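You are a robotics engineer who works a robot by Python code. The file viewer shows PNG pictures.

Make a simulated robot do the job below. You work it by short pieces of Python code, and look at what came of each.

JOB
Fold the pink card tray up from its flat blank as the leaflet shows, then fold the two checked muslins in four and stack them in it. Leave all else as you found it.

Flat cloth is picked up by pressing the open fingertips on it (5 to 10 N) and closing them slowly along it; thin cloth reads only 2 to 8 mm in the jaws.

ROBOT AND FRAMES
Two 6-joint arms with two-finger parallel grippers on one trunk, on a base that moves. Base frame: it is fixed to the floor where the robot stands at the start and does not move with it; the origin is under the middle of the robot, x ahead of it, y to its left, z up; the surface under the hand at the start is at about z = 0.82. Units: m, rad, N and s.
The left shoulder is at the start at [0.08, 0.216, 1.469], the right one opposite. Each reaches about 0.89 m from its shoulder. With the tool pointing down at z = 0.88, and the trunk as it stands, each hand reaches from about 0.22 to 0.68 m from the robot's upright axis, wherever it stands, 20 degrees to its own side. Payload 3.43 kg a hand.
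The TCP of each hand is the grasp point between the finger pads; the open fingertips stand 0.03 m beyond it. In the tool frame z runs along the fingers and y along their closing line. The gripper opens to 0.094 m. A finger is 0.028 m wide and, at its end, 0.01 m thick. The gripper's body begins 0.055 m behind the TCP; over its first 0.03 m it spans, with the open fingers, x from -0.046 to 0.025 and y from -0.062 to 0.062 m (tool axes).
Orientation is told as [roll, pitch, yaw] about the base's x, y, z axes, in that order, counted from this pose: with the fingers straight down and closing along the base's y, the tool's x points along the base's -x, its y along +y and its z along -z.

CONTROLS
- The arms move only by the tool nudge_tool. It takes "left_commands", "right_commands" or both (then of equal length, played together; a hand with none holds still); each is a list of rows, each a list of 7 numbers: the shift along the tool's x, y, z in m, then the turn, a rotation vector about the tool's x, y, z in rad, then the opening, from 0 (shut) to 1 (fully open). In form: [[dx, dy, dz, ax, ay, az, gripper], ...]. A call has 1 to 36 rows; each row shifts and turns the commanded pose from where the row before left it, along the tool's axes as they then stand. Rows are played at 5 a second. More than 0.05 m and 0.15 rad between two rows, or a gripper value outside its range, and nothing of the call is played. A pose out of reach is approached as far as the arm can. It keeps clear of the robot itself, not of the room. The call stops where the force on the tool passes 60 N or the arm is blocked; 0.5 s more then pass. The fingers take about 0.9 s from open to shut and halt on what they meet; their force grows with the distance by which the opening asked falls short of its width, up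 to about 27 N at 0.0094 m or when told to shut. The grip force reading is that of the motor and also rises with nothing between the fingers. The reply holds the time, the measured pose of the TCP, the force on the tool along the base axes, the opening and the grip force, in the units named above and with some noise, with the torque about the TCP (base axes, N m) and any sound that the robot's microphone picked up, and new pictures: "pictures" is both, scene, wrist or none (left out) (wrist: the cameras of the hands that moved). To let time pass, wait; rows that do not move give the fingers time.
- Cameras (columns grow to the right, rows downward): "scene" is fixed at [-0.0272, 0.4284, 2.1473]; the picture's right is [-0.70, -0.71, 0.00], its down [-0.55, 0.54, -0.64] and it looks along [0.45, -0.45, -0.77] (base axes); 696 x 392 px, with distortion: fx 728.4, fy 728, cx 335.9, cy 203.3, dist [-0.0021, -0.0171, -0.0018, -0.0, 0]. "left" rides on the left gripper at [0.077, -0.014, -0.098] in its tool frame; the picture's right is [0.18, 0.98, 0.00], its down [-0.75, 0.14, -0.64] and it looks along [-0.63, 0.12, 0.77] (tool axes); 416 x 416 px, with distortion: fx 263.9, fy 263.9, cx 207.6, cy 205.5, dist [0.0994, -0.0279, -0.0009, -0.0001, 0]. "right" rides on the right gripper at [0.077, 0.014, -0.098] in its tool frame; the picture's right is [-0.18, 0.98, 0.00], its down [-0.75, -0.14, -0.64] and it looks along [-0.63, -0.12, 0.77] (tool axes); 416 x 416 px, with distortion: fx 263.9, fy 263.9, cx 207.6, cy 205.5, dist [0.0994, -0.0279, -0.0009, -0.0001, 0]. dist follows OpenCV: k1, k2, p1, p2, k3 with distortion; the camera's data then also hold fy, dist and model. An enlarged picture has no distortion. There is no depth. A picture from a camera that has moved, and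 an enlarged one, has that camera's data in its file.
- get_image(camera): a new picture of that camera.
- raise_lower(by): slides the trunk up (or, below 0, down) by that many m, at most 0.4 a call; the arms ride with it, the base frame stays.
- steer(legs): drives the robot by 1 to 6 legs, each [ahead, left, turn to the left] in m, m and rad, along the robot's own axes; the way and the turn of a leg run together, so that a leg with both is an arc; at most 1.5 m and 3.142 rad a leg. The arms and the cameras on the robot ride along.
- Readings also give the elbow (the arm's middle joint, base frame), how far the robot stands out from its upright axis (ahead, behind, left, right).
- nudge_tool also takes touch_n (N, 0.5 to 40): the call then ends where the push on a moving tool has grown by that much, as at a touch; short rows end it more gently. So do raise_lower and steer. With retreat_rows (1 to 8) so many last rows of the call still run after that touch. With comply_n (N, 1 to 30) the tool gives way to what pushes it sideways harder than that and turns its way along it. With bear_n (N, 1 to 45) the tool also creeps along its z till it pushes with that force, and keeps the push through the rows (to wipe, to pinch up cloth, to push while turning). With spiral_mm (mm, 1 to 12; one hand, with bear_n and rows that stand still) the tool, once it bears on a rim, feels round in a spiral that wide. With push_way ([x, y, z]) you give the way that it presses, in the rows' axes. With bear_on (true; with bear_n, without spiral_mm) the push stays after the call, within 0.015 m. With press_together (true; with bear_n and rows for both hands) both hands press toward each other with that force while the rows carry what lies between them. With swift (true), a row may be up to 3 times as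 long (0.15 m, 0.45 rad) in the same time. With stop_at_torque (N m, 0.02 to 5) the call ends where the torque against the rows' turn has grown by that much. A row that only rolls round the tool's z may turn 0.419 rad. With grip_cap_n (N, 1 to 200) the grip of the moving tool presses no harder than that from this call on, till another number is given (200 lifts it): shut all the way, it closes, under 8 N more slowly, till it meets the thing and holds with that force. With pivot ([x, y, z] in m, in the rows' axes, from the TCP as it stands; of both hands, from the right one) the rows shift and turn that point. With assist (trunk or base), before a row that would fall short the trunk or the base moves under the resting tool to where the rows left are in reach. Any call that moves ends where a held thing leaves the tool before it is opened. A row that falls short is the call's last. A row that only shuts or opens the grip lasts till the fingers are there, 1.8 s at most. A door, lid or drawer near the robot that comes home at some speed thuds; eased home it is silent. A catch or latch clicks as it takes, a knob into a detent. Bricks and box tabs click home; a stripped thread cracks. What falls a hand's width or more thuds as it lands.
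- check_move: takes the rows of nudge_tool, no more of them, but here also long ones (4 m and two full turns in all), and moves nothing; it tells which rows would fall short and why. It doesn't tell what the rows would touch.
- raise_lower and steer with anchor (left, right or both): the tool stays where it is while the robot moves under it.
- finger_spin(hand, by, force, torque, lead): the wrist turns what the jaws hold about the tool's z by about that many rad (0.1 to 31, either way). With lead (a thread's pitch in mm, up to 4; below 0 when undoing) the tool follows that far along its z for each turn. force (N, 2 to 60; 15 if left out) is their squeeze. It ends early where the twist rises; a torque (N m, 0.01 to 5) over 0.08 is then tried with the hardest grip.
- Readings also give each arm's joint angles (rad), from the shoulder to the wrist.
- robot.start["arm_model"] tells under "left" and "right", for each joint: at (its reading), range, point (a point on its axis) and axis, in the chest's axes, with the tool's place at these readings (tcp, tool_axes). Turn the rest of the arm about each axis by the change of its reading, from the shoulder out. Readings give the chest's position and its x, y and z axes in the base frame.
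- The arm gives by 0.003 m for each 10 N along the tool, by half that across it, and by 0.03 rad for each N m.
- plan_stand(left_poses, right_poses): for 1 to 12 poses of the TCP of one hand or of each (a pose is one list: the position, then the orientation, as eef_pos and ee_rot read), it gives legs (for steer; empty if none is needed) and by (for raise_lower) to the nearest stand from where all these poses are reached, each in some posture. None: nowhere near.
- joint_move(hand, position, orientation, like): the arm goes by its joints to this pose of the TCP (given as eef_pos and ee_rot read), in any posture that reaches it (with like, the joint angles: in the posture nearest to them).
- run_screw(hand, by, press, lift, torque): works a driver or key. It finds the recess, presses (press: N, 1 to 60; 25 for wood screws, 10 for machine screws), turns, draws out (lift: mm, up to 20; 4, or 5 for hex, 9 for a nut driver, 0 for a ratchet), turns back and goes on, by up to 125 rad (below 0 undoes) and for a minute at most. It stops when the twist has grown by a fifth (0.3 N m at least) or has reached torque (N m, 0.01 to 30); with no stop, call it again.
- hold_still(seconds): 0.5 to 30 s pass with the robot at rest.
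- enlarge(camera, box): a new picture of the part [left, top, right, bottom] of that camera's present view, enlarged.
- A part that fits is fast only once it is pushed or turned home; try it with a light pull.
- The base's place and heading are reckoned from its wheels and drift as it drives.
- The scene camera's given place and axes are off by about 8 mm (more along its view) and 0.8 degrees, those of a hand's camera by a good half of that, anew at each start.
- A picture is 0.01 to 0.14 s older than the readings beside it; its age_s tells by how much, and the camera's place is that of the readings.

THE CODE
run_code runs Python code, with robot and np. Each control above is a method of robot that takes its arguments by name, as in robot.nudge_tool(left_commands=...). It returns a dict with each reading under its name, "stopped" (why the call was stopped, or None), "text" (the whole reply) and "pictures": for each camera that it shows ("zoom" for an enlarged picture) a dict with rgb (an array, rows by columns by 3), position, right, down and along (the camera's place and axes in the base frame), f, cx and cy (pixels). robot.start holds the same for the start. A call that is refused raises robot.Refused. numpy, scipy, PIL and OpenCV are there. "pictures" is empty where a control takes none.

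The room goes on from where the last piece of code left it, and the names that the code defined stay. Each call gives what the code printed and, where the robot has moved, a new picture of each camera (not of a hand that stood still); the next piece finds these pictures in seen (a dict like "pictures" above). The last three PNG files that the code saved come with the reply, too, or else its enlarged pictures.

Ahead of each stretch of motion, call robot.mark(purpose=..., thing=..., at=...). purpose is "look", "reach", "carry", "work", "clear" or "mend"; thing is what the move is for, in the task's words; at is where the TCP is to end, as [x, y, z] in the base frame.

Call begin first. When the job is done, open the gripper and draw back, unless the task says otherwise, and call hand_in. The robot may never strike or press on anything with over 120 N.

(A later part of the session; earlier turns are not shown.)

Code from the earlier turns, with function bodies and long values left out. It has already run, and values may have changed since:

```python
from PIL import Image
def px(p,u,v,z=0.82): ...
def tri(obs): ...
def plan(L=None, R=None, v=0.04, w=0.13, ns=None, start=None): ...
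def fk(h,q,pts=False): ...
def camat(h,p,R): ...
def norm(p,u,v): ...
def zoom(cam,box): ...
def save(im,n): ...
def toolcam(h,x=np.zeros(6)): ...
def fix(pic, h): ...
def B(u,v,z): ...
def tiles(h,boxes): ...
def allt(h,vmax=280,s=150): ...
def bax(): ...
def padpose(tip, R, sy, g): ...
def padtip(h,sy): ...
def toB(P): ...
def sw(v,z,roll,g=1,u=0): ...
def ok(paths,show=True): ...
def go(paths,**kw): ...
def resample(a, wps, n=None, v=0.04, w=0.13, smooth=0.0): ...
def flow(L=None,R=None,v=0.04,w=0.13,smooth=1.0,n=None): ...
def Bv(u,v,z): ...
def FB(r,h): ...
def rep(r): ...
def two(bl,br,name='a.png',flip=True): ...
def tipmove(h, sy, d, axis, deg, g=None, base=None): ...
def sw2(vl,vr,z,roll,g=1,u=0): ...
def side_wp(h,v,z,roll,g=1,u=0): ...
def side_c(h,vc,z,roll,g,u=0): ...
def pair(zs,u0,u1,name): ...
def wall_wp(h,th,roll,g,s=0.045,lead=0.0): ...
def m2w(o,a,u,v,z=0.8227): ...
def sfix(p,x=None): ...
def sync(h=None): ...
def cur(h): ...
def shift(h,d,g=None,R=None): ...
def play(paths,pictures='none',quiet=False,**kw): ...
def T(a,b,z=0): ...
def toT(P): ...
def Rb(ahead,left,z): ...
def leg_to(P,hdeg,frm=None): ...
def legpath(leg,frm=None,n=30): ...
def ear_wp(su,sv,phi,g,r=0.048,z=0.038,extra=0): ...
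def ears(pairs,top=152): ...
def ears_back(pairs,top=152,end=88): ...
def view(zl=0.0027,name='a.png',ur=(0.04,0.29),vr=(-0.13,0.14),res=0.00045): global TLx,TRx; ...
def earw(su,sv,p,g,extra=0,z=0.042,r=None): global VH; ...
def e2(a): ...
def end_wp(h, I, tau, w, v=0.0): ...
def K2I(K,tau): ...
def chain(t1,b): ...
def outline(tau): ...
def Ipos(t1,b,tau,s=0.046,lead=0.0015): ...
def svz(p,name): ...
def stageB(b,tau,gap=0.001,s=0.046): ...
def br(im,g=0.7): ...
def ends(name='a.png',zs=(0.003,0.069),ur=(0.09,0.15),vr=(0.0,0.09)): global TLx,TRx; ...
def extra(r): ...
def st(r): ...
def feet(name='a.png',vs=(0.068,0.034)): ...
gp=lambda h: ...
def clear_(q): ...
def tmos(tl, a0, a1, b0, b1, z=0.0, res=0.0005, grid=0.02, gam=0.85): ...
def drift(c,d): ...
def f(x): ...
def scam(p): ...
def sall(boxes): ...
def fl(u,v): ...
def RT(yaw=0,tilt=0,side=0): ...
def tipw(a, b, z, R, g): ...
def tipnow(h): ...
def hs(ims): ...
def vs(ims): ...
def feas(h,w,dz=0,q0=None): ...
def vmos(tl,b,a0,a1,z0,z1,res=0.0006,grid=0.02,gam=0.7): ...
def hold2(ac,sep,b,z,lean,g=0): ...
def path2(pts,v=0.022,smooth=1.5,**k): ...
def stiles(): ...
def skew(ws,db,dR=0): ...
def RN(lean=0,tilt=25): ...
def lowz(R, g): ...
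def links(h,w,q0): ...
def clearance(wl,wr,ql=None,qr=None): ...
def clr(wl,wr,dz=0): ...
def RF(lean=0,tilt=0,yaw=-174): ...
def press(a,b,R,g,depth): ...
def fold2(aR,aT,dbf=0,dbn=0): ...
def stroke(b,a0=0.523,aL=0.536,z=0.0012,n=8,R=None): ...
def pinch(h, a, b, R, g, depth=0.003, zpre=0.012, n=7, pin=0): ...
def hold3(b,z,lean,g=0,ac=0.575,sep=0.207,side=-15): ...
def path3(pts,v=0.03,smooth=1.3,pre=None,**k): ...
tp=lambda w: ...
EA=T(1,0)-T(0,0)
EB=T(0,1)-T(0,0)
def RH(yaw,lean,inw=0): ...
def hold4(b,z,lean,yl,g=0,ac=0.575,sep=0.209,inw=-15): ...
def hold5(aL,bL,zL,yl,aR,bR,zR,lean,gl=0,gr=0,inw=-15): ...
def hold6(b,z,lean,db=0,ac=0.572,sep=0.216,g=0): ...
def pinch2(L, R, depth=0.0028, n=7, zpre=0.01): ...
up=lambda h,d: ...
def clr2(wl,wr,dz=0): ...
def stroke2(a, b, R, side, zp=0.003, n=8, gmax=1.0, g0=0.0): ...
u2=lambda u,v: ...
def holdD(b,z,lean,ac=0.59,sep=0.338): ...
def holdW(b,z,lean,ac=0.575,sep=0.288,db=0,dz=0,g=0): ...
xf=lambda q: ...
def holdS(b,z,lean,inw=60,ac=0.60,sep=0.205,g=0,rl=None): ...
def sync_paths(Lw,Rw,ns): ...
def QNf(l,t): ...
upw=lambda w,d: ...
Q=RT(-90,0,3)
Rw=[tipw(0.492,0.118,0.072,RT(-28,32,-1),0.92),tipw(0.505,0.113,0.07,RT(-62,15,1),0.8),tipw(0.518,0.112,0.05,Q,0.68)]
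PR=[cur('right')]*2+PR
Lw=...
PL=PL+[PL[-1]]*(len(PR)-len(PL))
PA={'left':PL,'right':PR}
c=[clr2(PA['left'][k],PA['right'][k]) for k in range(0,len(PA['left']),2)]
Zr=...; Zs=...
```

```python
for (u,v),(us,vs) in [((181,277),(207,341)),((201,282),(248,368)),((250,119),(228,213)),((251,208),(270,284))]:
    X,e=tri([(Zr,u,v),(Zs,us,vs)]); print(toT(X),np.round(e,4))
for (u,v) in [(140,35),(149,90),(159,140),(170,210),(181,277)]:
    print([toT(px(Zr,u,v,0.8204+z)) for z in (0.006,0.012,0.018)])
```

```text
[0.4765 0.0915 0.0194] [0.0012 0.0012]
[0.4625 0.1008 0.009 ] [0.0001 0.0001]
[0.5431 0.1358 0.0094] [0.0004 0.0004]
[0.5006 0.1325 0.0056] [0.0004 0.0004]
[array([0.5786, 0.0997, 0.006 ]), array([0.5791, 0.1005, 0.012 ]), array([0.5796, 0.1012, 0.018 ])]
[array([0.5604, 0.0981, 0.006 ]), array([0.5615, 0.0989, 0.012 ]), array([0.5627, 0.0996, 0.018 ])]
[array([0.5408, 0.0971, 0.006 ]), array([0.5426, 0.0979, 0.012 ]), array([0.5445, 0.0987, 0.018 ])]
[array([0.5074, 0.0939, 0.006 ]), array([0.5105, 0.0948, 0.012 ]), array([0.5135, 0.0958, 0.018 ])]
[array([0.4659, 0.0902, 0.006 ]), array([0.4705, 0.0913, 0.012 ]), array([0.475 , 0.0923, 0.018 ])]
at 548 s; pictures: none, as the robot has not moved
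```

```python
robot.mark(purpose='reach',thing='white checked muslin (pinch its doubled edge)',at=[float(x) for x in T(0.521,0.145,0.03)])
r=pinch('right',0.521,0.121,Q,0.68,depth=0.0022,zpre=0.016,n=10,pin=+0.85)
r=go(plan(R=[up('right',0.004)],ns=[2])); extra(r)
zr=zoom('right',(80,30,340,260)); svz(zr,'zr.png')
zs=zoom('scene',(205,145,300,215)); svz(zs,'zs.png')
```

```text
pressed [-1.6, -0.1, 1.8] [0.522  0.1207 0.0016]
t 551.5 stopped: None
  right p [ 0.9813 -0.1931  0.8524] rpy [  3.    0.2 172. ] F [-2.4, 1.7, 1.2] open 0.0106 gf 25.6 q [-0.36  0.11  0.    1.43 -0.02 -1.49  1.94]
  extra: []
[0.5219 0.147  0.002 ]
t 552.2 stopped: None
  right p [ 0.9813 -0.1935  0.8558] rpy [  3.    0.2 172. ] F [-2.3, 1.2, -0.8] open 0.0104 gf 25.9 q [-0.36  0.1   0.    1.44 -0.02 -1.5   1.94]
  extra: []
at 552 s; pictures: scene, right, zr.png, zs.png
```

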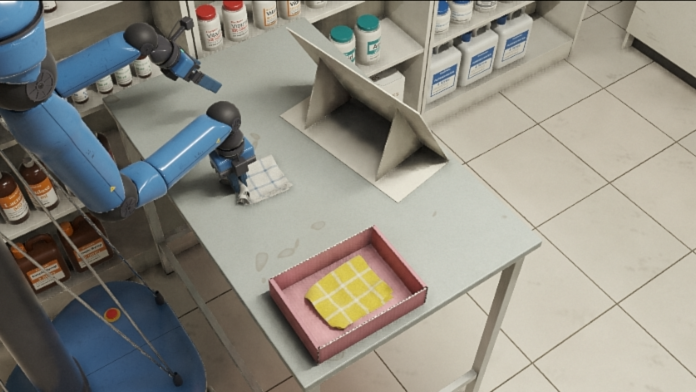

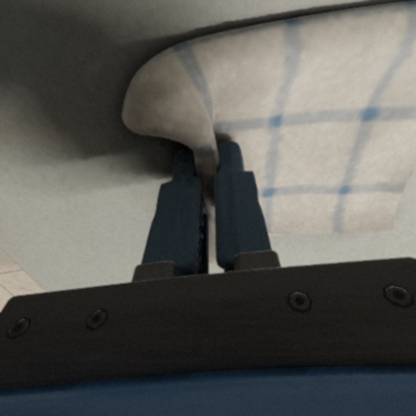

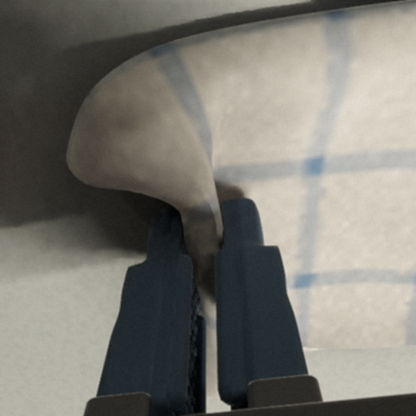

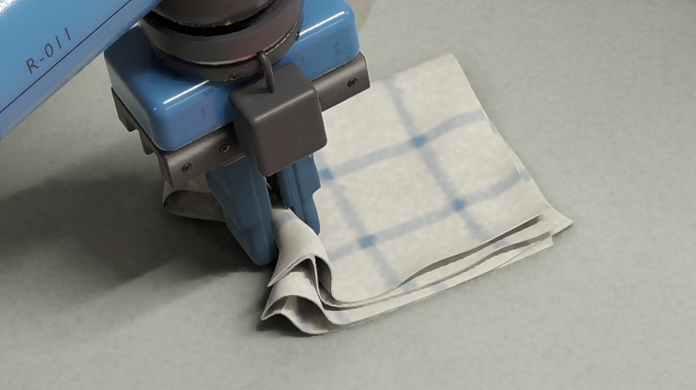

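```python
w1=tipw(0.521,0.155,0.03,RT(-90,0,9),0.0); w2=tipw(0.518,0.178,0.062,RT(-90,0,16),0.0)
robot.mark(purpose='carry',thing='white checked muslin',at=[float(x) for x in tipw(0.119,0.168,0.02,RT(-89,0,6),0)[0]])
r=go(flow(R=[w1,w2],v=0.018)); extra(r); print(tipnow('right'))
zr=zoom('right',(80,0,400,260)); svz(zr,'zr.png')
zs=zoom('scene',(205,135,300,215)); svz(zs,'zs.png')
```

```text
t 553.4 stopped: None
  right p [ 0.9744 -0.2167  0.9138] rpy [ 15.9   0.2 172. ] F [-1.8, -0.3, 1.2] open 0.0104 gf 25.0 q [-0.38  0.04  0.    1.68 -0.1  -1.46  1.95]
  extra: []
[0.5183 0.178  0.0645]
at 554 s; pictures: scene, right, zr.png, zs.png
```

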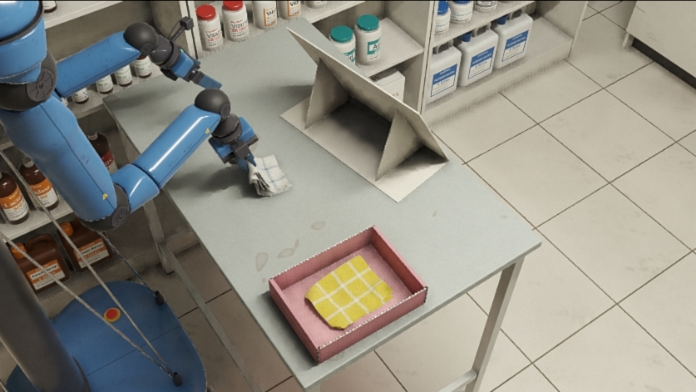

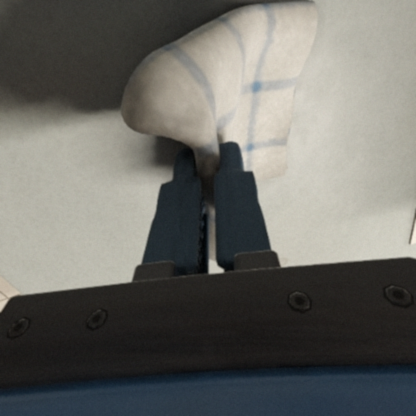

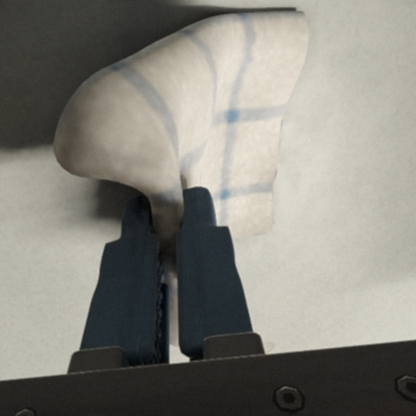

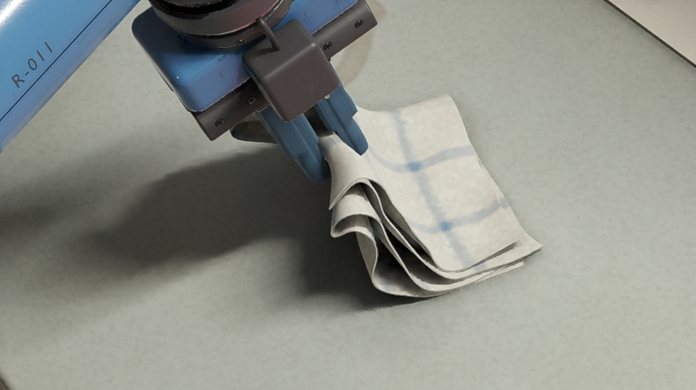

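```python
Y=-89
Wc=[tipw(0.47,0.225,0.128,RT(-90,0,24),0.0),tipw(0.37,0.255,0.185,RT(-90,0,29),0.0),tipw(0.24,0.29,0.205,RT(Y,0,32),0.0),tipw(0.15,0.33,0.198,RT(Y,0,33),0.0),tipw(0.124,0.35,0.178,RT(Y,0,33),0.0)]
r=go(flow(R=Wc,v=0.028,smooth=1.0)); extra(r); print(tipnow('right'))
zr=zoom('right',(60,0,400,280)); svz(zr,'zr.png')
zs=zoom('scene',(290,170,450,330)); svz(zs,'zs.png')
```

```text
t 557.8 stopped: None
  right p [ 0.5614 -0.3245  1.0247] rpy [ 33.    0.1 173.3] F [-0.9, 0.5, 0.4] open 0.0076 gf 25.8 q [ 0.52  0.49  0.    1.31  0.3  -1.31  1.02]
  extra: []
[0.124  0.349  0.1791]
at 559 s; pictures: scene, right, zr.png, zs.png
```

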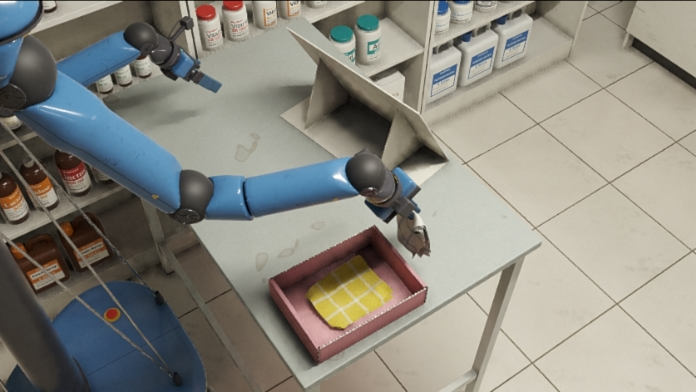

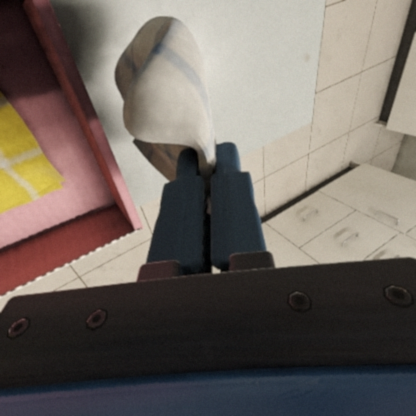

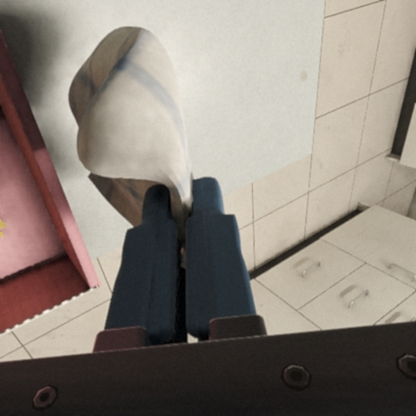

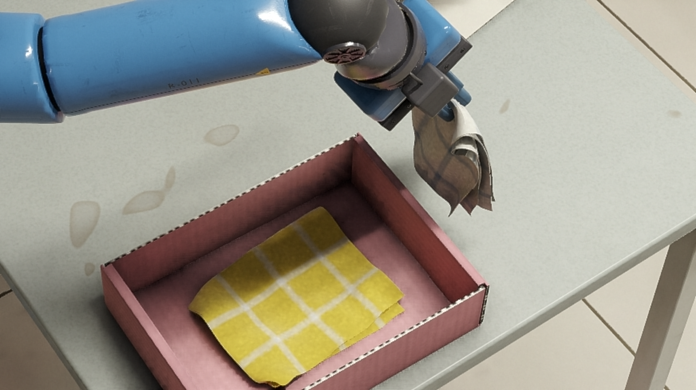

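```python
zs=zoom('scene',(375,205,455,265)); svz(zs,'zs.png'); Zs=scam(zs)
zr=zoom('right',(95,0,255,200)); svz(zr,'zr.png'); Zr=fix(zr,'right')
```

```text
at 559 s; pictures: zs.png, zr.png
```

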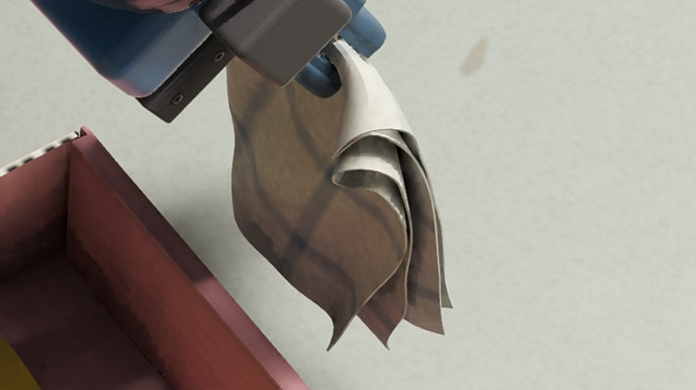

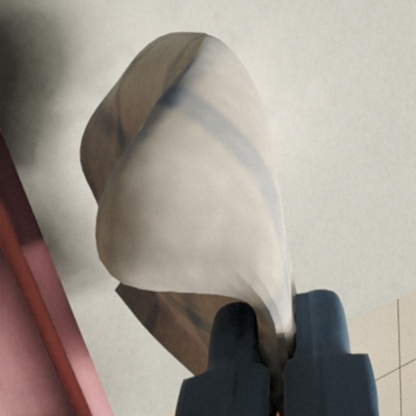

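```python
X,e=tri([(Zs,328,350),(Zr,117,290)]); print('inner corner',toT(X),np.round(e,4))
for (u,v) in [(388,348),(443,333),(452,306),(328,350),(235,220)]:
    print((u,v),[toT(px(Zs,u,v,0.8204+z)) for z in (0.05,0.065,0.08)])
for (u,v) in [(82,150),(185,33),(100,265)]:
    print('R',(u,v),[toT(px(Zr,u,v,0.8204+z)) for z in (0.06,0.09,0.12,0.16)])
print('wall',toT(px(Zs,85,128,0.8204+0.068)),toT(px(Zs,308,386,0.8204+0.068)))
```

```text
inner corner [0.0997 0.3407 0.054 ] [0.0027 0.0027]
(388, 348) [array([0.0916, 0.3569, 0.05  ]), array([0.084 , 0.3491, 0.065 ]), array([0.0764, 0.3414, 0.08  ])]
(443, 333) [array([0.0862, 0.3759, 0.05  ]), array([0.0786, 0.3679, 0.065 ]), array([0.0711, 0.3599, 0.08  ])]
(452, 306) [array([0.0932, 0.3853, 0.05  ]), array([0.0855, 0.3772, 0.065 ]), array([0.0779, 0.3691, 0.08  ])]
(328, 350) [array([0.1021, 0.3399, 0.05  ]), array([0.0943, 0.3323, 0.065 ]), array([0.0866, 0.3247, 0.08  ])]
(235, 220) [array([0.1623, 0.3468, 0.05  ]), array([0.1539, 0.3392, 0.065 ]), array([0.1454, 0.3315, 0.08  ])]
R (82, 150) [array([0.1535, 0.3475, 0.06  ]), array([0.1592, 0.3404, 0.09  ]), array([0.165 , 0.3334, 0.12  ]), array([0.1726, 0.3239, 0.16  ])]
R (185, 33) [array([0.1792, 0.3962, 0.06  ]), array([0.1816, 0.3827, 0.09  ]), array([0.1839, 0.3692, 0.12  ]), array([0.187 , 0.3512, 0.16  ])]
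R (100, 265) [array([0.1131, 0.3391, 0.06  ]), array([0.1242, 0.3332, 0.09  ]), array([0.1353, 0.3272, 0.12  ]), array([0.1501, 0.3193, 0.16  ])]
wall [0.2117 0.3189 0.068 ] [0.0851 0.3166 0.068 ]
at 559 s; pictures: none, as the robot has not moved
```

```python
A0=0.123
Wd=[tipw(A0,0.342,0.146,RT(Y,0,33),0.0),tipw(A0,0.30,0.118,RT(Y,0,30),0.0),tipw(A0,0.245,0.078,RT(Y,0,24),0.0),tipw(A0,0.20,0.042,RT(Y,0,15),0.0),tipw(A0,0.166,0.019,RT(Y,0,6),0.0)]
r=go(flow(R=Wd,v=0.018,smooth=1.0)); extra(r); print(tipnow('right'))
zr=zoom('right',(60,0,416,300)); svz(zr,'zr.png'); Zr=fix(zr,'right')
zs=zoom('scene',(290,225,440,345)); svz(zs,'zs.png'); Zs=scam(zs)
```

```text
t 562.0 stopped: None
  right p [ 0.5849 -0.1555  0.8705] rpy [  5.6   0.  173.2] F [-3.9, 1.4, -0.4] open 0.0083 gf 26.5 q [ 0.61  0.29  0.    1.25  0.06 -1.45  0.94]
  extra: []
[0.1241 0.165  0.0202]
at 562 s; pictures: scene, right, zr.png, zs.png
```

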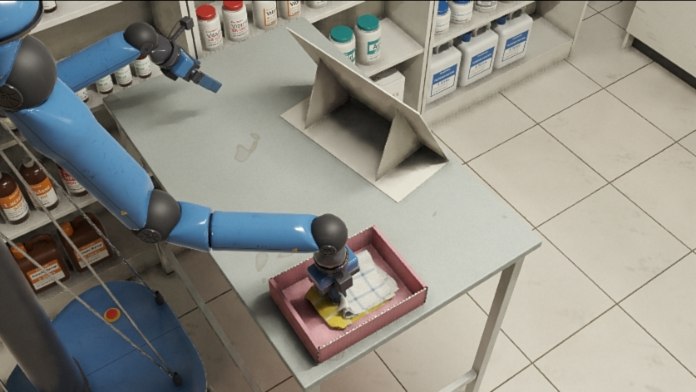

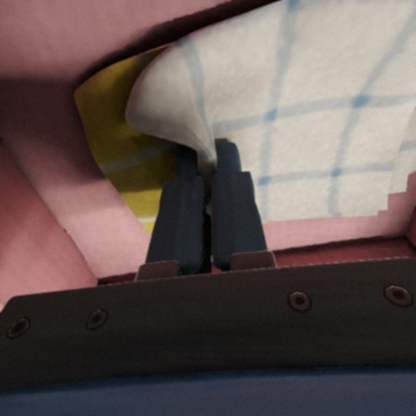

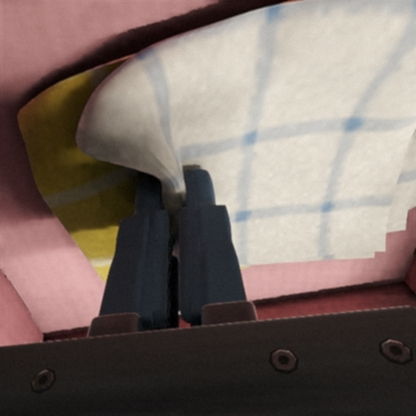

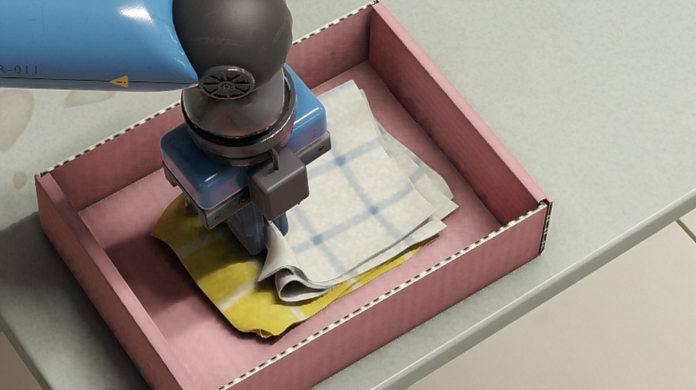

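```python
for nm,(u,v),z in [('w far -a outer',(459,206),0.008),('w far mid',(440,178),0.008),('w far -a inner',(445,226),0.012),('w top corner',(433,214),0.014),('w far +a',(353,81),0.012),('y far -a',(437,237),0.006),('y near -a',(268,335),0.012),('y near +a',(152,235),0.012),('w near -a',(285,300),0.012),('tray fl far +a',(365,62),0.003),('tray fl near +a',(82,212),0.003)]:
    print(nm,toT(px(Zs,u,v,0.8204+z)))
zs2=zoom('scene',(345,240,410,310)); svz(zs2,'zs2.png')
zr2=zoom('right',(280,60,416,260)); svz(zr2,'zr2.png')
```

```text
w far -a outer [0.0772 0.2907 0.008 ]
w far mid [0.102  0.2936 0.008 ]
w far -a inner [0.068  0.2718 0.012 ]
w top corner [0.0789 0.27   0.014 ]
w far +a [0.1975 0.2901 0.012 ]
y far -a [0.0669 0.265  0.006 ]
y near -a [0.0655 0.1294 0.012 ]
y near +a [0.1696 0.1083 0.012 ]
w near -a [0.0805 0.1529 0.012 ]
tray fl far +a [0.2114 0.3106 0.003 ]
tray fl near +a [0.2157 0.0821 0.003 ]
at 562 s; pictures: zs2.png, zr2.png
```

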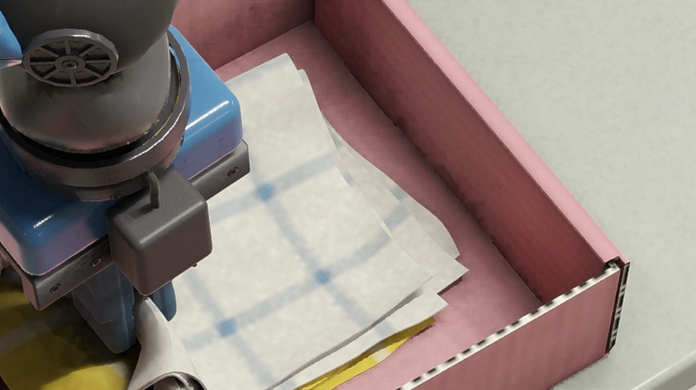

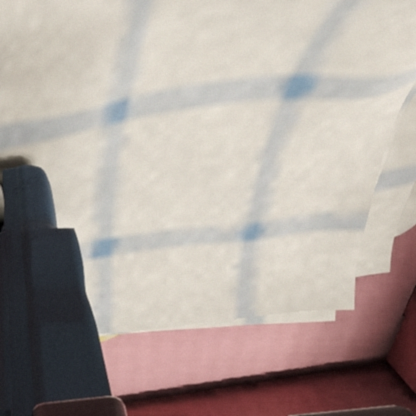

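```python
w1=tipw(0.119,0.154,0.0155,RT(Y,0,3),0.0)
w2=tipw(0.119,0.154-0.029,0.0155,RT(Y,0,0),0.66)
r=go(plan(R=[w1,w1],ns=[3,1])); print(tipnow('right'))
robot.mark(purpose='clear',thing='white checked muslin',at=[float(x) for x in w2[0]+np.array([0,0,0.04])])
r=go(plan(R=[w2,w2,upw(w2,0.04)],ns=[6,1,3])); extra(r); print(tipnow('right'))
zr=zoom('right',(60,0,416,300)); svz(zr,'zr.png'); Zr=fix(zr,'right')
zs=zoom('scene',(290,225,440,345)); svz(zs,'zs.png'); Zs=scam(zs)
```

```text
t 563.1 stopped: None
  right p [ 0.5825 -0.1446  0.8672] rpy [  2.9   0.  173.3] F [-1.8, 0.9, 0.3] open 0.0083 gf 27.0 q [ 0.61  0.29  0.    1.23  0.03 -1.48  0.94]
[0.1202 0.1531 0.0168]
t 565.5 stopped: None
  right p [ 0.5862 -0.1169  0.9072] rpy [ -0.1   0.1 173.2] F [-3.3, 0.6, -0.8] open 0.0625 gf 0.2 q [ 0.64  0.24  0.    1.43  0.   -1.67  0.92]
  extra: []
[0.1201 0.1236 0.0568]
at 566 s; pictures: scene, right, zr.png, zs.png
```

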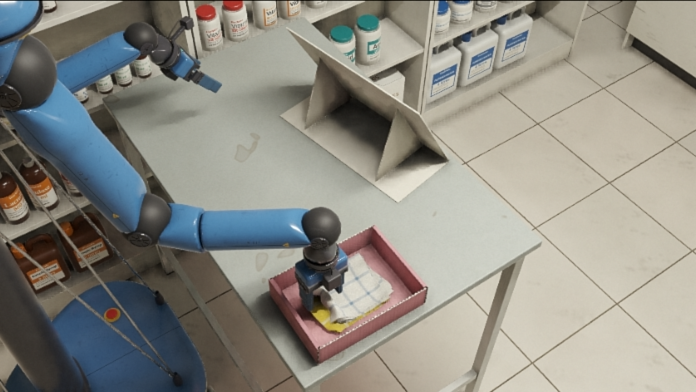

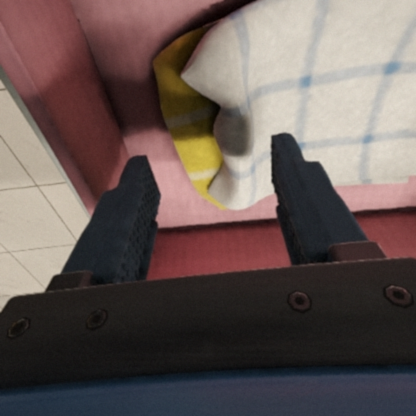

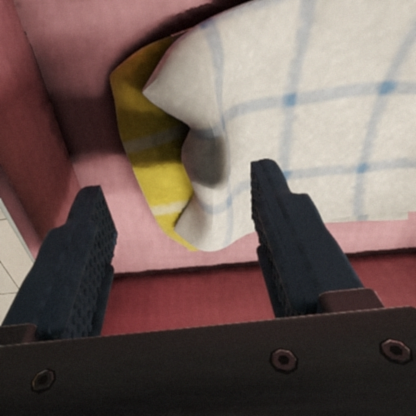

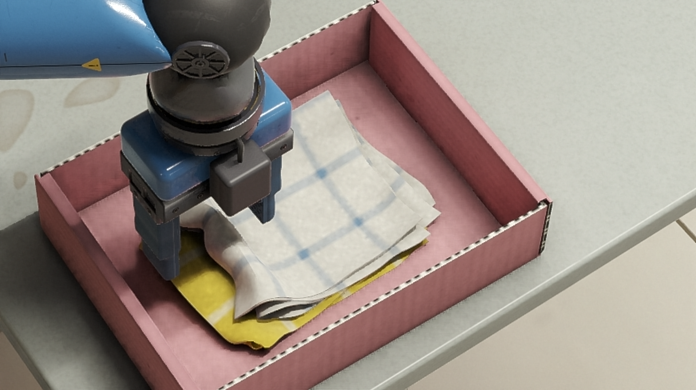

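```python
zr2=zoom('right',(140,20,320,230)); svz(zr2,'zr2.png'); Zr2=fix(zr2,'right')
zs2=zoom('scene',(305,275,385,340)); svz(zs2,'zs2.png'); Zs2=scam(zs2)
for (u,v) in [(143,90),(190,127),(183,160),(192,195),(176,230),(210,252),(225,150)]:
    print((u,v),[toT(px(Zr,u,v,0.8204+z)) for z in (0.012,0.02,0.03)])
```

```text
(143, 90) [array([0.1547, 0.1131, 0.012 ]), array([0.1567, 0.1141, 0.02  ]), array([0.1591, 0.1155, 0.03  ])]
(190, 127) [array([0.1338, 0.1331, 0.012 ]), array([0.1367, 0.1332, 0.02  ]), array([0.1404, 0.1334, 0.03  ])]
(183, 160) [array([0.1164, 0.1271, 0.012 ]), array([0.1201, 0.1275, 0.02  ]), array([0.1249, 0.128 , 0.03  ])]
(192, 195) [array([0.0935, 0.1294, 0.012 ]), array([0.0984, 0.1297, 0.02  ]), array([0.1045, 0.13  , 0.03  ])]
(176, 230) [array([0.069, 0.116, 0.012]), array([0.075, 0.117, 0.02 ]), array([0.0826, 0.1181, 0.03  ])]
(210, 252) [array([0.0467, 0.1363, 0.012 ]), array([0.0538, 0.1362, 0.02  ]), array([0.0628, 0.1362, 0.03  ])]
(225, 150) [array([0.1187, 0.1502, 0.012 ]), array([0.1223, 0.1495, 0.02  ]), array([0.1269, 0.1486, 0.03  ])]
at 566 s; pictures: zr2.png, zs2.png
```

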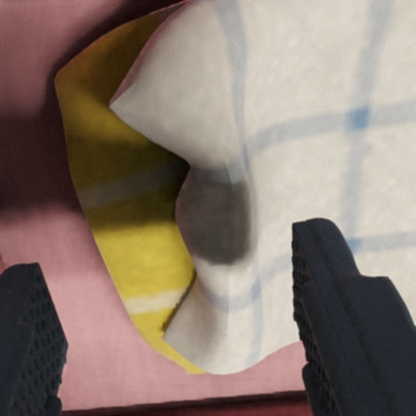

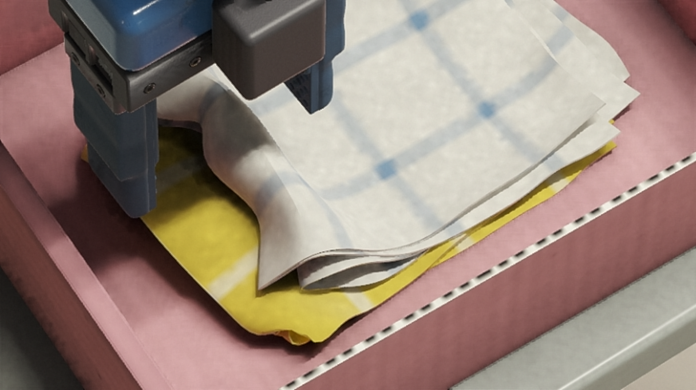

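```python
S=stroke2(0.118,0.192,RT(Y,0,-1.5),+1,zp=0.0085)
PA=plan(R=[upw(S[0],0.035),S[0]]+S[1:]+[upw(S[-1],0.04)],v=[0.02,0.01]+[0.01]*8+[0.015],ns=[5,3]+[1]*8+[3])
robot.mark(purpose='work',thing='white checked muslin (smooth the near edge)',at=[float(x) for x in S[-1][0]])
r=go(PA); extra(r); print(tipnow('right'))
zr2=zoom('right',(90,0,390,280)); svz(zr2,'zr2.png'); Zr2=fix(zr2,'right')
zs=zoom('scene',(290,245,420,345)); svz(zs,'zs.png'); Zs=scam(zs)
```

```text
t 569.9 stopped: None
  right p [ 0.5815 -0.1373  0.9015] rpy [ -1.8   0.2 173.3] F [-2.5, -0.2, 0.3] open 0.0936 gf 0.0 q [ 0.61  0.31  0.    1.31 -0.02 -1.65  0.95]
  extra: []
[0.1182 0.1436 0.0511]
at 570 s; pictures: scene, right, zr2.png, zs.png
```

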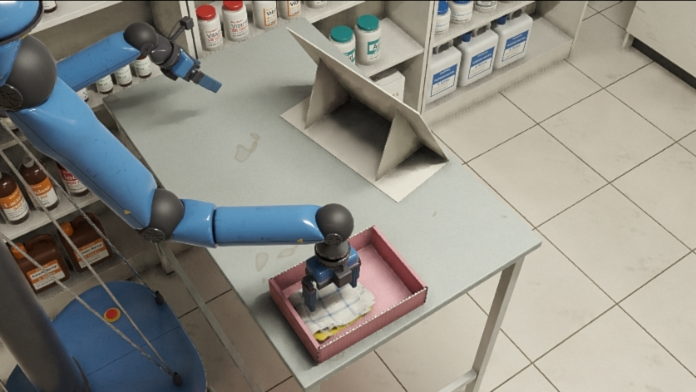

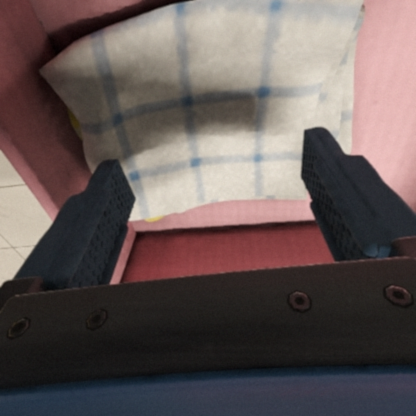

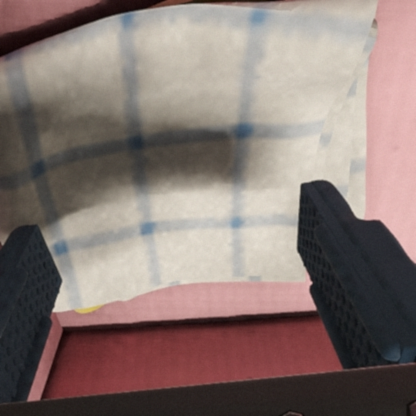

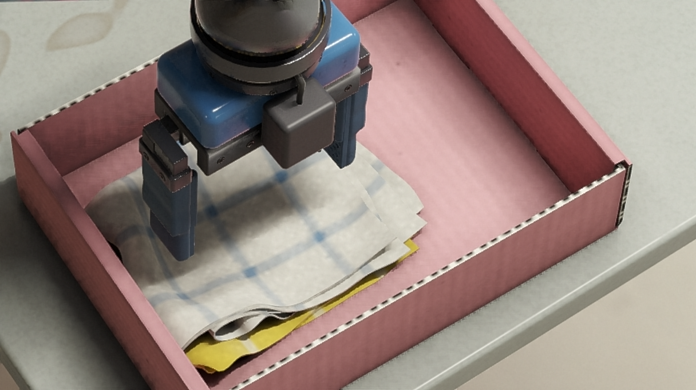

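```python
zr2=zoom('right',(0,0,220,240)); svz(zr2,'zr2.png'); Zr2=fix(zr2,'right')
zs2=zoom('scene',(295,295,375,350)); svz(zs2,'zs2.png'); Zs2=scam(zs2)
zs3=zoom('scene',(275,270,345,330)); svz(zs3,'zs3.png'); Zs3=scam(zs3)
for nm,(u,v),z in [('w far',(423,205),0.008),('w far2',(410,247),0.01),('y far -a',(415,250),0.006),('y near -a',(190,362),0.012),('w near -a',(183,347),0.015),('w near +a',(88,208),0.015),('wall top near',(12,133),0.068)]:
    print(nm,toT(px(Zs,u,v,0.8204+z)))
```

```text
w far [0.0884 0.2325 0.008 ]
w far2 [0.0697 0.2102 0.01  ]
y far -a [0.0686 0.2129 0.006 ]
y near -a [0.0763 0.0728 0.012 ]
w near -a [0.0844 0.0737 0.015 ]
w near +a [0.1852 0.0772 0.015 ]
wall top near [0.2177 0.0528 0.068 ]
at 570 s; pictures: zr2.png, zs2.png, zs3.png
```

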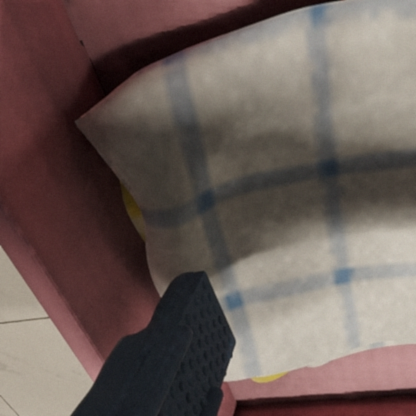

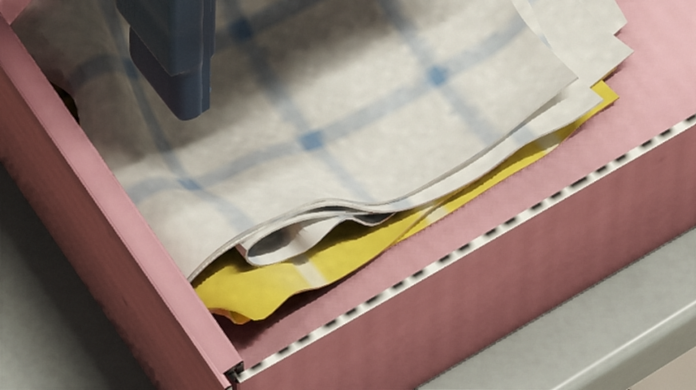

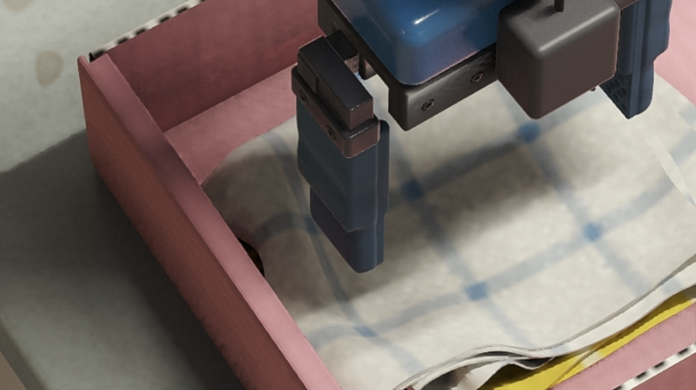

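```python
Zr=fix(zoom('right',(20,0,380,240)),'right'); svz(Zr,'zr.png')
Rr=fix(seen['right'],'right') if 'right' in seen else None
Rr=fix(robot.get_image(camera='right')['pictures']['right'],'right')
for nm,(ur,vr),(Z,us,vs) in [('c far -a',(259,157),(Zs2,437,76)),('c mid -a',(196,162),(Zs2,313,139)),('c near -a',(135,176),(Zs2,188,185)),('c mid +a',(188,101),(Zs3,411,188)),('c far +a',(263,92),(Zs3,531,131)),('c near +a',(118,118),(Zs3,305,218))]:
    X,e=tri([(Rr,ur,vr),(Z,us,vs)]); print(nm,toT(X),np.round(e,4))
for nm,(u,v),z in [('L1',(577,83),0.013),('L2',(602,100),0.011),('L3',(633,50),0.008),('L4',(627,23),0.007),('Y',(617,97),0.005),('base loop',(248,258),0.018),('top near',(190,283),0.018),('y near',(245,322),0.008)]:
    print(nm,toT(px(Zs2,u,v,0.8204+z)))
print(toT(px(Rr,39,70,0.8204+0.02)),toT(px(Rr,364,0,0.8204+0.012)))
```

```text
c far -a [0.0996 0.1722 0.0159] [0.0011 0.0011]
c mid -a [0.1018 0.1299 0.0159] [0.0015 0.0015]
c near -a [0.1031 0.0886 0.0262] [0.0026 0.0026]
c mid +a [0.1434 0.1325 0.0193] [0.0023 0.0023]
c far +a [0.141  0.1756 0.0191] [0.0003 0.0003]
c near +a [0.1447 0.0944 0.0321] [0.0035 0.0035]
L1 [0.0759 0.2053 0.013 ]
L2 [0.068  0.2088 0.011 ]
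L3 [0.0783 0.2279 0.008 ]
L4 [0.0875 0.2324 0.007 ]
Y [0.0692 0.2155 0.005 ]
base loop [0.0787 0.0902 0.018 ]
top near [0.0812 0.0719 0.018 ]
y near [0.0666 0.081  0.008 ]
[0.167  0.0612 0.02  ] [0.1705 0.2214 0.012 ]
at 570 s; pictures: zr.png
```

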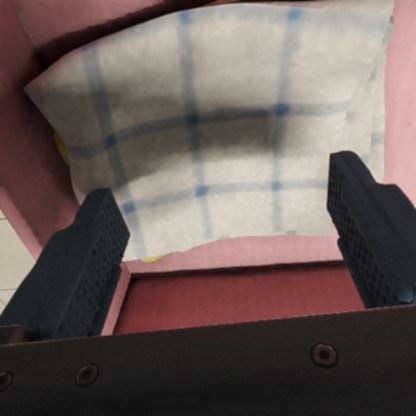

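```python
Qd=RT(Y,0,-2)
d0=tipw(0.12,0.165,0.04,Qd,0.0); d1=tipw(0.12,0.165,0.0072,Qd,0.0); d2=tipw(0.12,0.188,0.0072,Qd,0.0)
robot.mark(purpose='mend',thing='stack of muslins (draw it back from the wall)',at=[float(x) for x in tipw(0.12,0.21,0.0072,Qd,0.0)[0]])
r=go(plan(R=[d0,d1,d2],v=[0.02,0.009,0.006],ns=[5,4,4])); extra(r); print(tipnow('right'))
zr2=zoom('right',(20,0,380,240)); svz(zr2,'zr2.png'); Zr2=fix(zr2,'right')
zs=zoom('scene',(280,245,430,355)); svz(zs,'zs.png'); Zs=scam(zs)
```

```text
t 572.8 stopped: None
  right p [ 0.5788 -0.1802  0.859 ] rpy [ -2.    0.2 173.3] F [-2.4, 1.6, 0.9] open 0.0 gf 20.5 q [ 0.55  0.45  0.    0.96 -0.02 -1.44  1.  ]
  extra: []
[0.1214 0.1863 0.0086]
at 573 s; pictures: scene, right, zr2.png, zs.png
```

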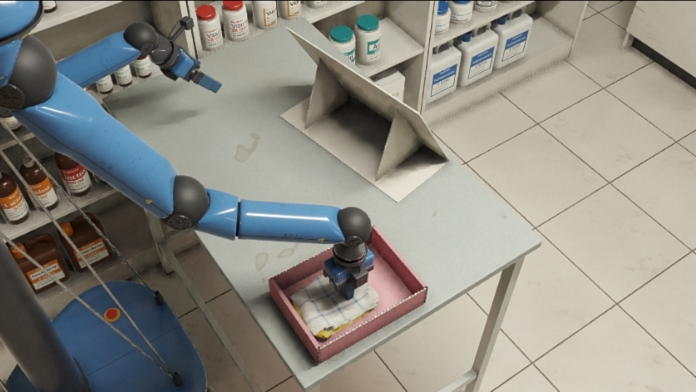

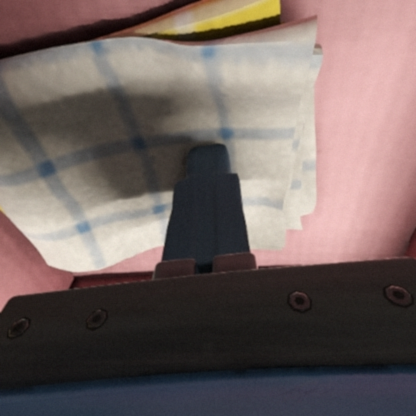

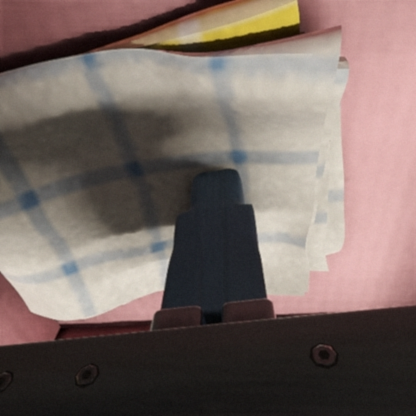

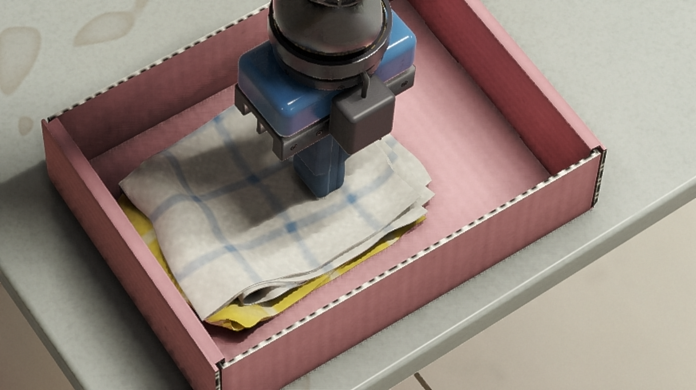

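```python
d3=tipw(0.119,0.216,0.0072,Qd,0.0)
r=go(plan(R=[d3],v=0.006,ns=[5])); extra(r); print(tipnow('right'))
zr2=zoom('right',(0,0,360,280)); svz(zr2,'zr2.png'); Zr2=fix(zr2,'right')
zs=zoom('scene',(290,255,410,345)); svz(zs,'zs.png'); Zs=scam(zs)
```

```text
t 574.3 stopped: None
  right p [ 0.5739 -0.2079  0.8594] rpy [ -2.    0.2 173.4] F [-2.1, 2.2, 0.9] open 0.0 gf 20.4 q [ 0.52  0.56  0.    0.78 -0.01 -1.37  1.03]
  extra: []
[0.1203 0.2144 0.009 ]
at 574 s; pictures: scene, right, zr2.png, zs.png
```

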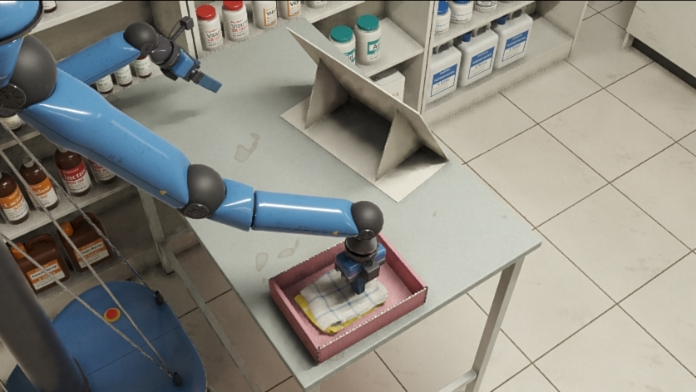

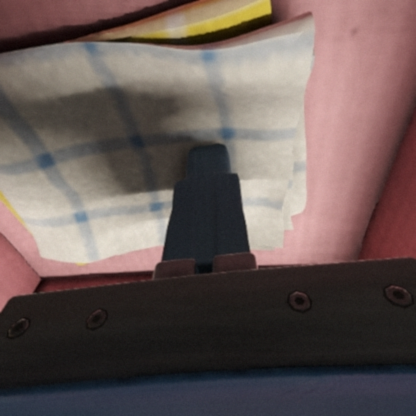

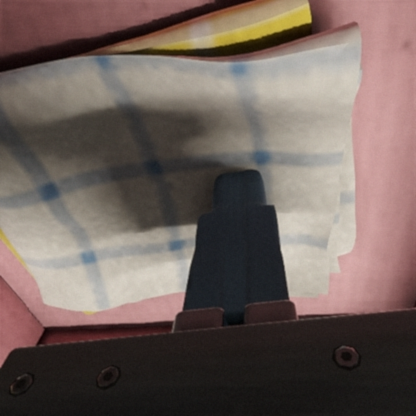

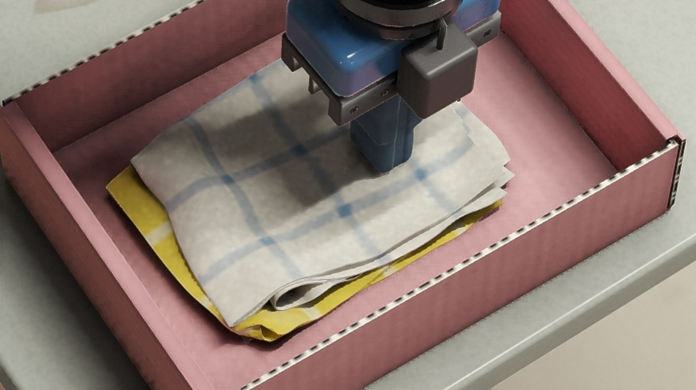

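```python
for nm,(ur,vr),(us,vs) in [('near +a',(50,191),(228,180)),('mid +a',(152,166),(300,151)),('near -a',(89,257),(266,241)),('mid -a',(176,245),(345,211)),('top near corner',(45,305),(232,327)),('L1 far',(329,295),(504,173))]:
    X,e=tri([(Zr2,ur,vr),(Zs,us,vs)]); print(nm,toT(X),np.round(e,4))
zs2=zoom('scene',(315,290,400,340)); svz(zs2,'zs2.png'); Zs2=scam(zs2)
zs3=zoom('scene',(288,265,348,325)); svz(zs3,'zs3.png'); Zs3=scam(zs3)
```

```text
near +a [0.1426 0.139  0.0221] [0.0029 0.0029]
mid +a [0.1428 0.1805 0.0131] [0.0019 0.0019]
near -a [0.1048 0.1364 0.0201] [0.0031 0.0031]
mid -a [0.1017 0.179  0.0143] [0.0018 0.0018]
top near corner [0.0741 0.0961 0.0216] [0.0027 0.0027]
L1 far [0.071  0.2505 0.0264] [0.0008 0.0008]
at 574 s; pictures: zs2.png, zs3.png
```

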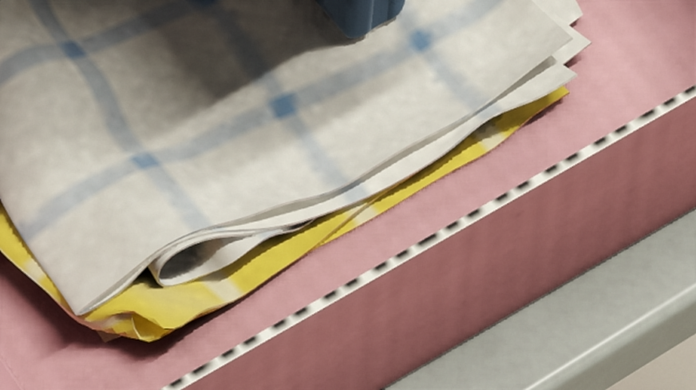

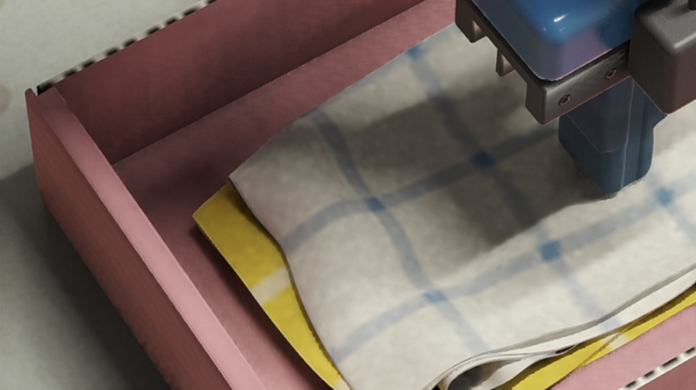

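```python
c1=tipw(0.12,0.214,0.045,RT(Y,0,3),0.0)
c2=tipw(0.135,0.205,0.115,RT(Y,0,16),0.45)
c3=tipw(0.22,0.185,0.165,RT(Y,0,30),0.9)
c4=tipw(0.34,0.17,0.175,RT(Y,0,40),1.0)
robot.mark(purpose='clear',thing='tray with the stacked muslins',at=[float(x) for x in c4[0]])
r=go(flow(R=[c1,c2,c3,c4],v=0.028,smooth=1.0)); extra(r); print(tipnow('right'),tipnow('left'))
zs=zoom('scene',(262,218,436,368)); svz(zs,'zs.png'); Zs=scam(zs)
zs2=zoom('scene',(292,255,402,340)); svz(zs2,'zs2.png'); Zs2=scam(zs2)
```

```text
t 577.4 stopped: None
  right p [ 0.8015 -0.1723  1.0203] rpy [ 40.   -0.1 172.9] F [-0.8, 2.6, 1.3] open 0.0922 gf 0.2 q [ 0.17 -0.26  0.    2.19  0.12 -1.24  1.39]
  extra: []
[0.3411 0.1686 0.1769] [0.7903 0.2196 0.1242]
at 577 s; pictures: scene, right, zs.png, zs2.png
```

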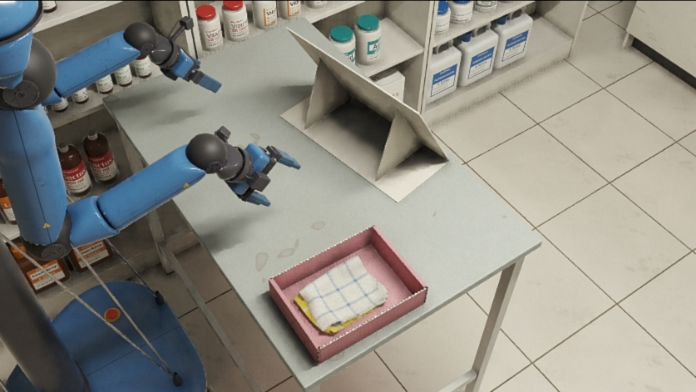

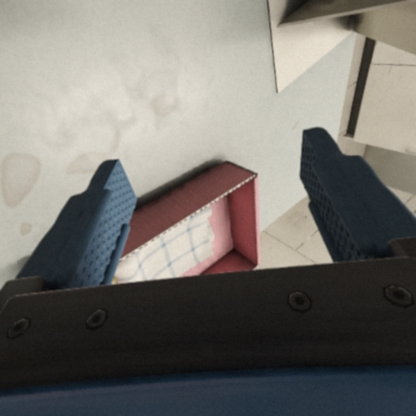

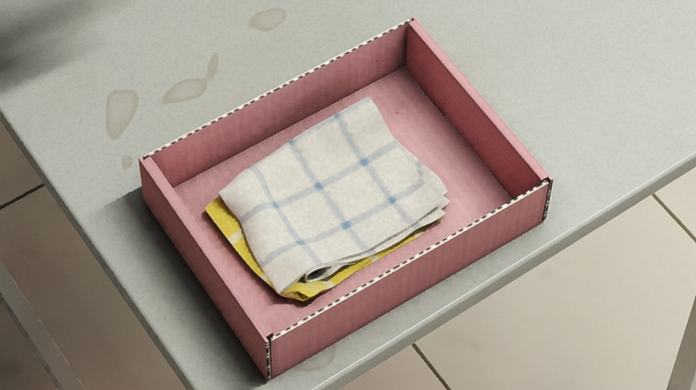

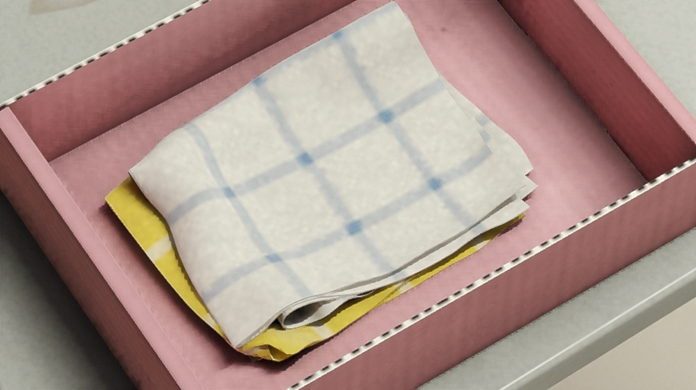

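```python
for nm,(u,v),z in [('w spine near',(130,172),0.018),('w spine far',(395,2),0.016),('w L1',(523,187),0.016),('w L2',(529,208),0.013),('w L3',(537,186),0.011),('w L4',(533,166),0.009),('w near open',(237,347),0.016),('y spine near',(106,199),0.01),('y near open',(278,361),0.008),('y far open',(524,216),0.007)]:
    print(nm,toT(px(Zs2,u,v,0.8204+z)))
now=robot.get_image(camera='scene')['pictures']['scene']['rgb']
st=robot.start['pictures']['scene']['rgb']
Image.fromarray(np.vstack([st,now])).resize((1044,1176)).save('cmp.png')
```

```text
w spine near [0.1828 0.1039 0.018 ]
w spine far [0.1946 0.2626 0.016 ]
w L1 [0.0753 0.2513 0.016 ]
w L2 [0.066  0.2481 0.013 ]
w L3 [0.0745 0.2592 0.011 ]
w L4 [0.0854 0.2651 0.009 ]
w near open [0.0789 0.095  0.016 ]
y spine near [0.181  0.0892 0.01  ]
y near open [0.0666 0.1088 0.008 ]
y far open [0.0667 0.2461 0.007 ]
at 577 s; pictures: cmp.png
```

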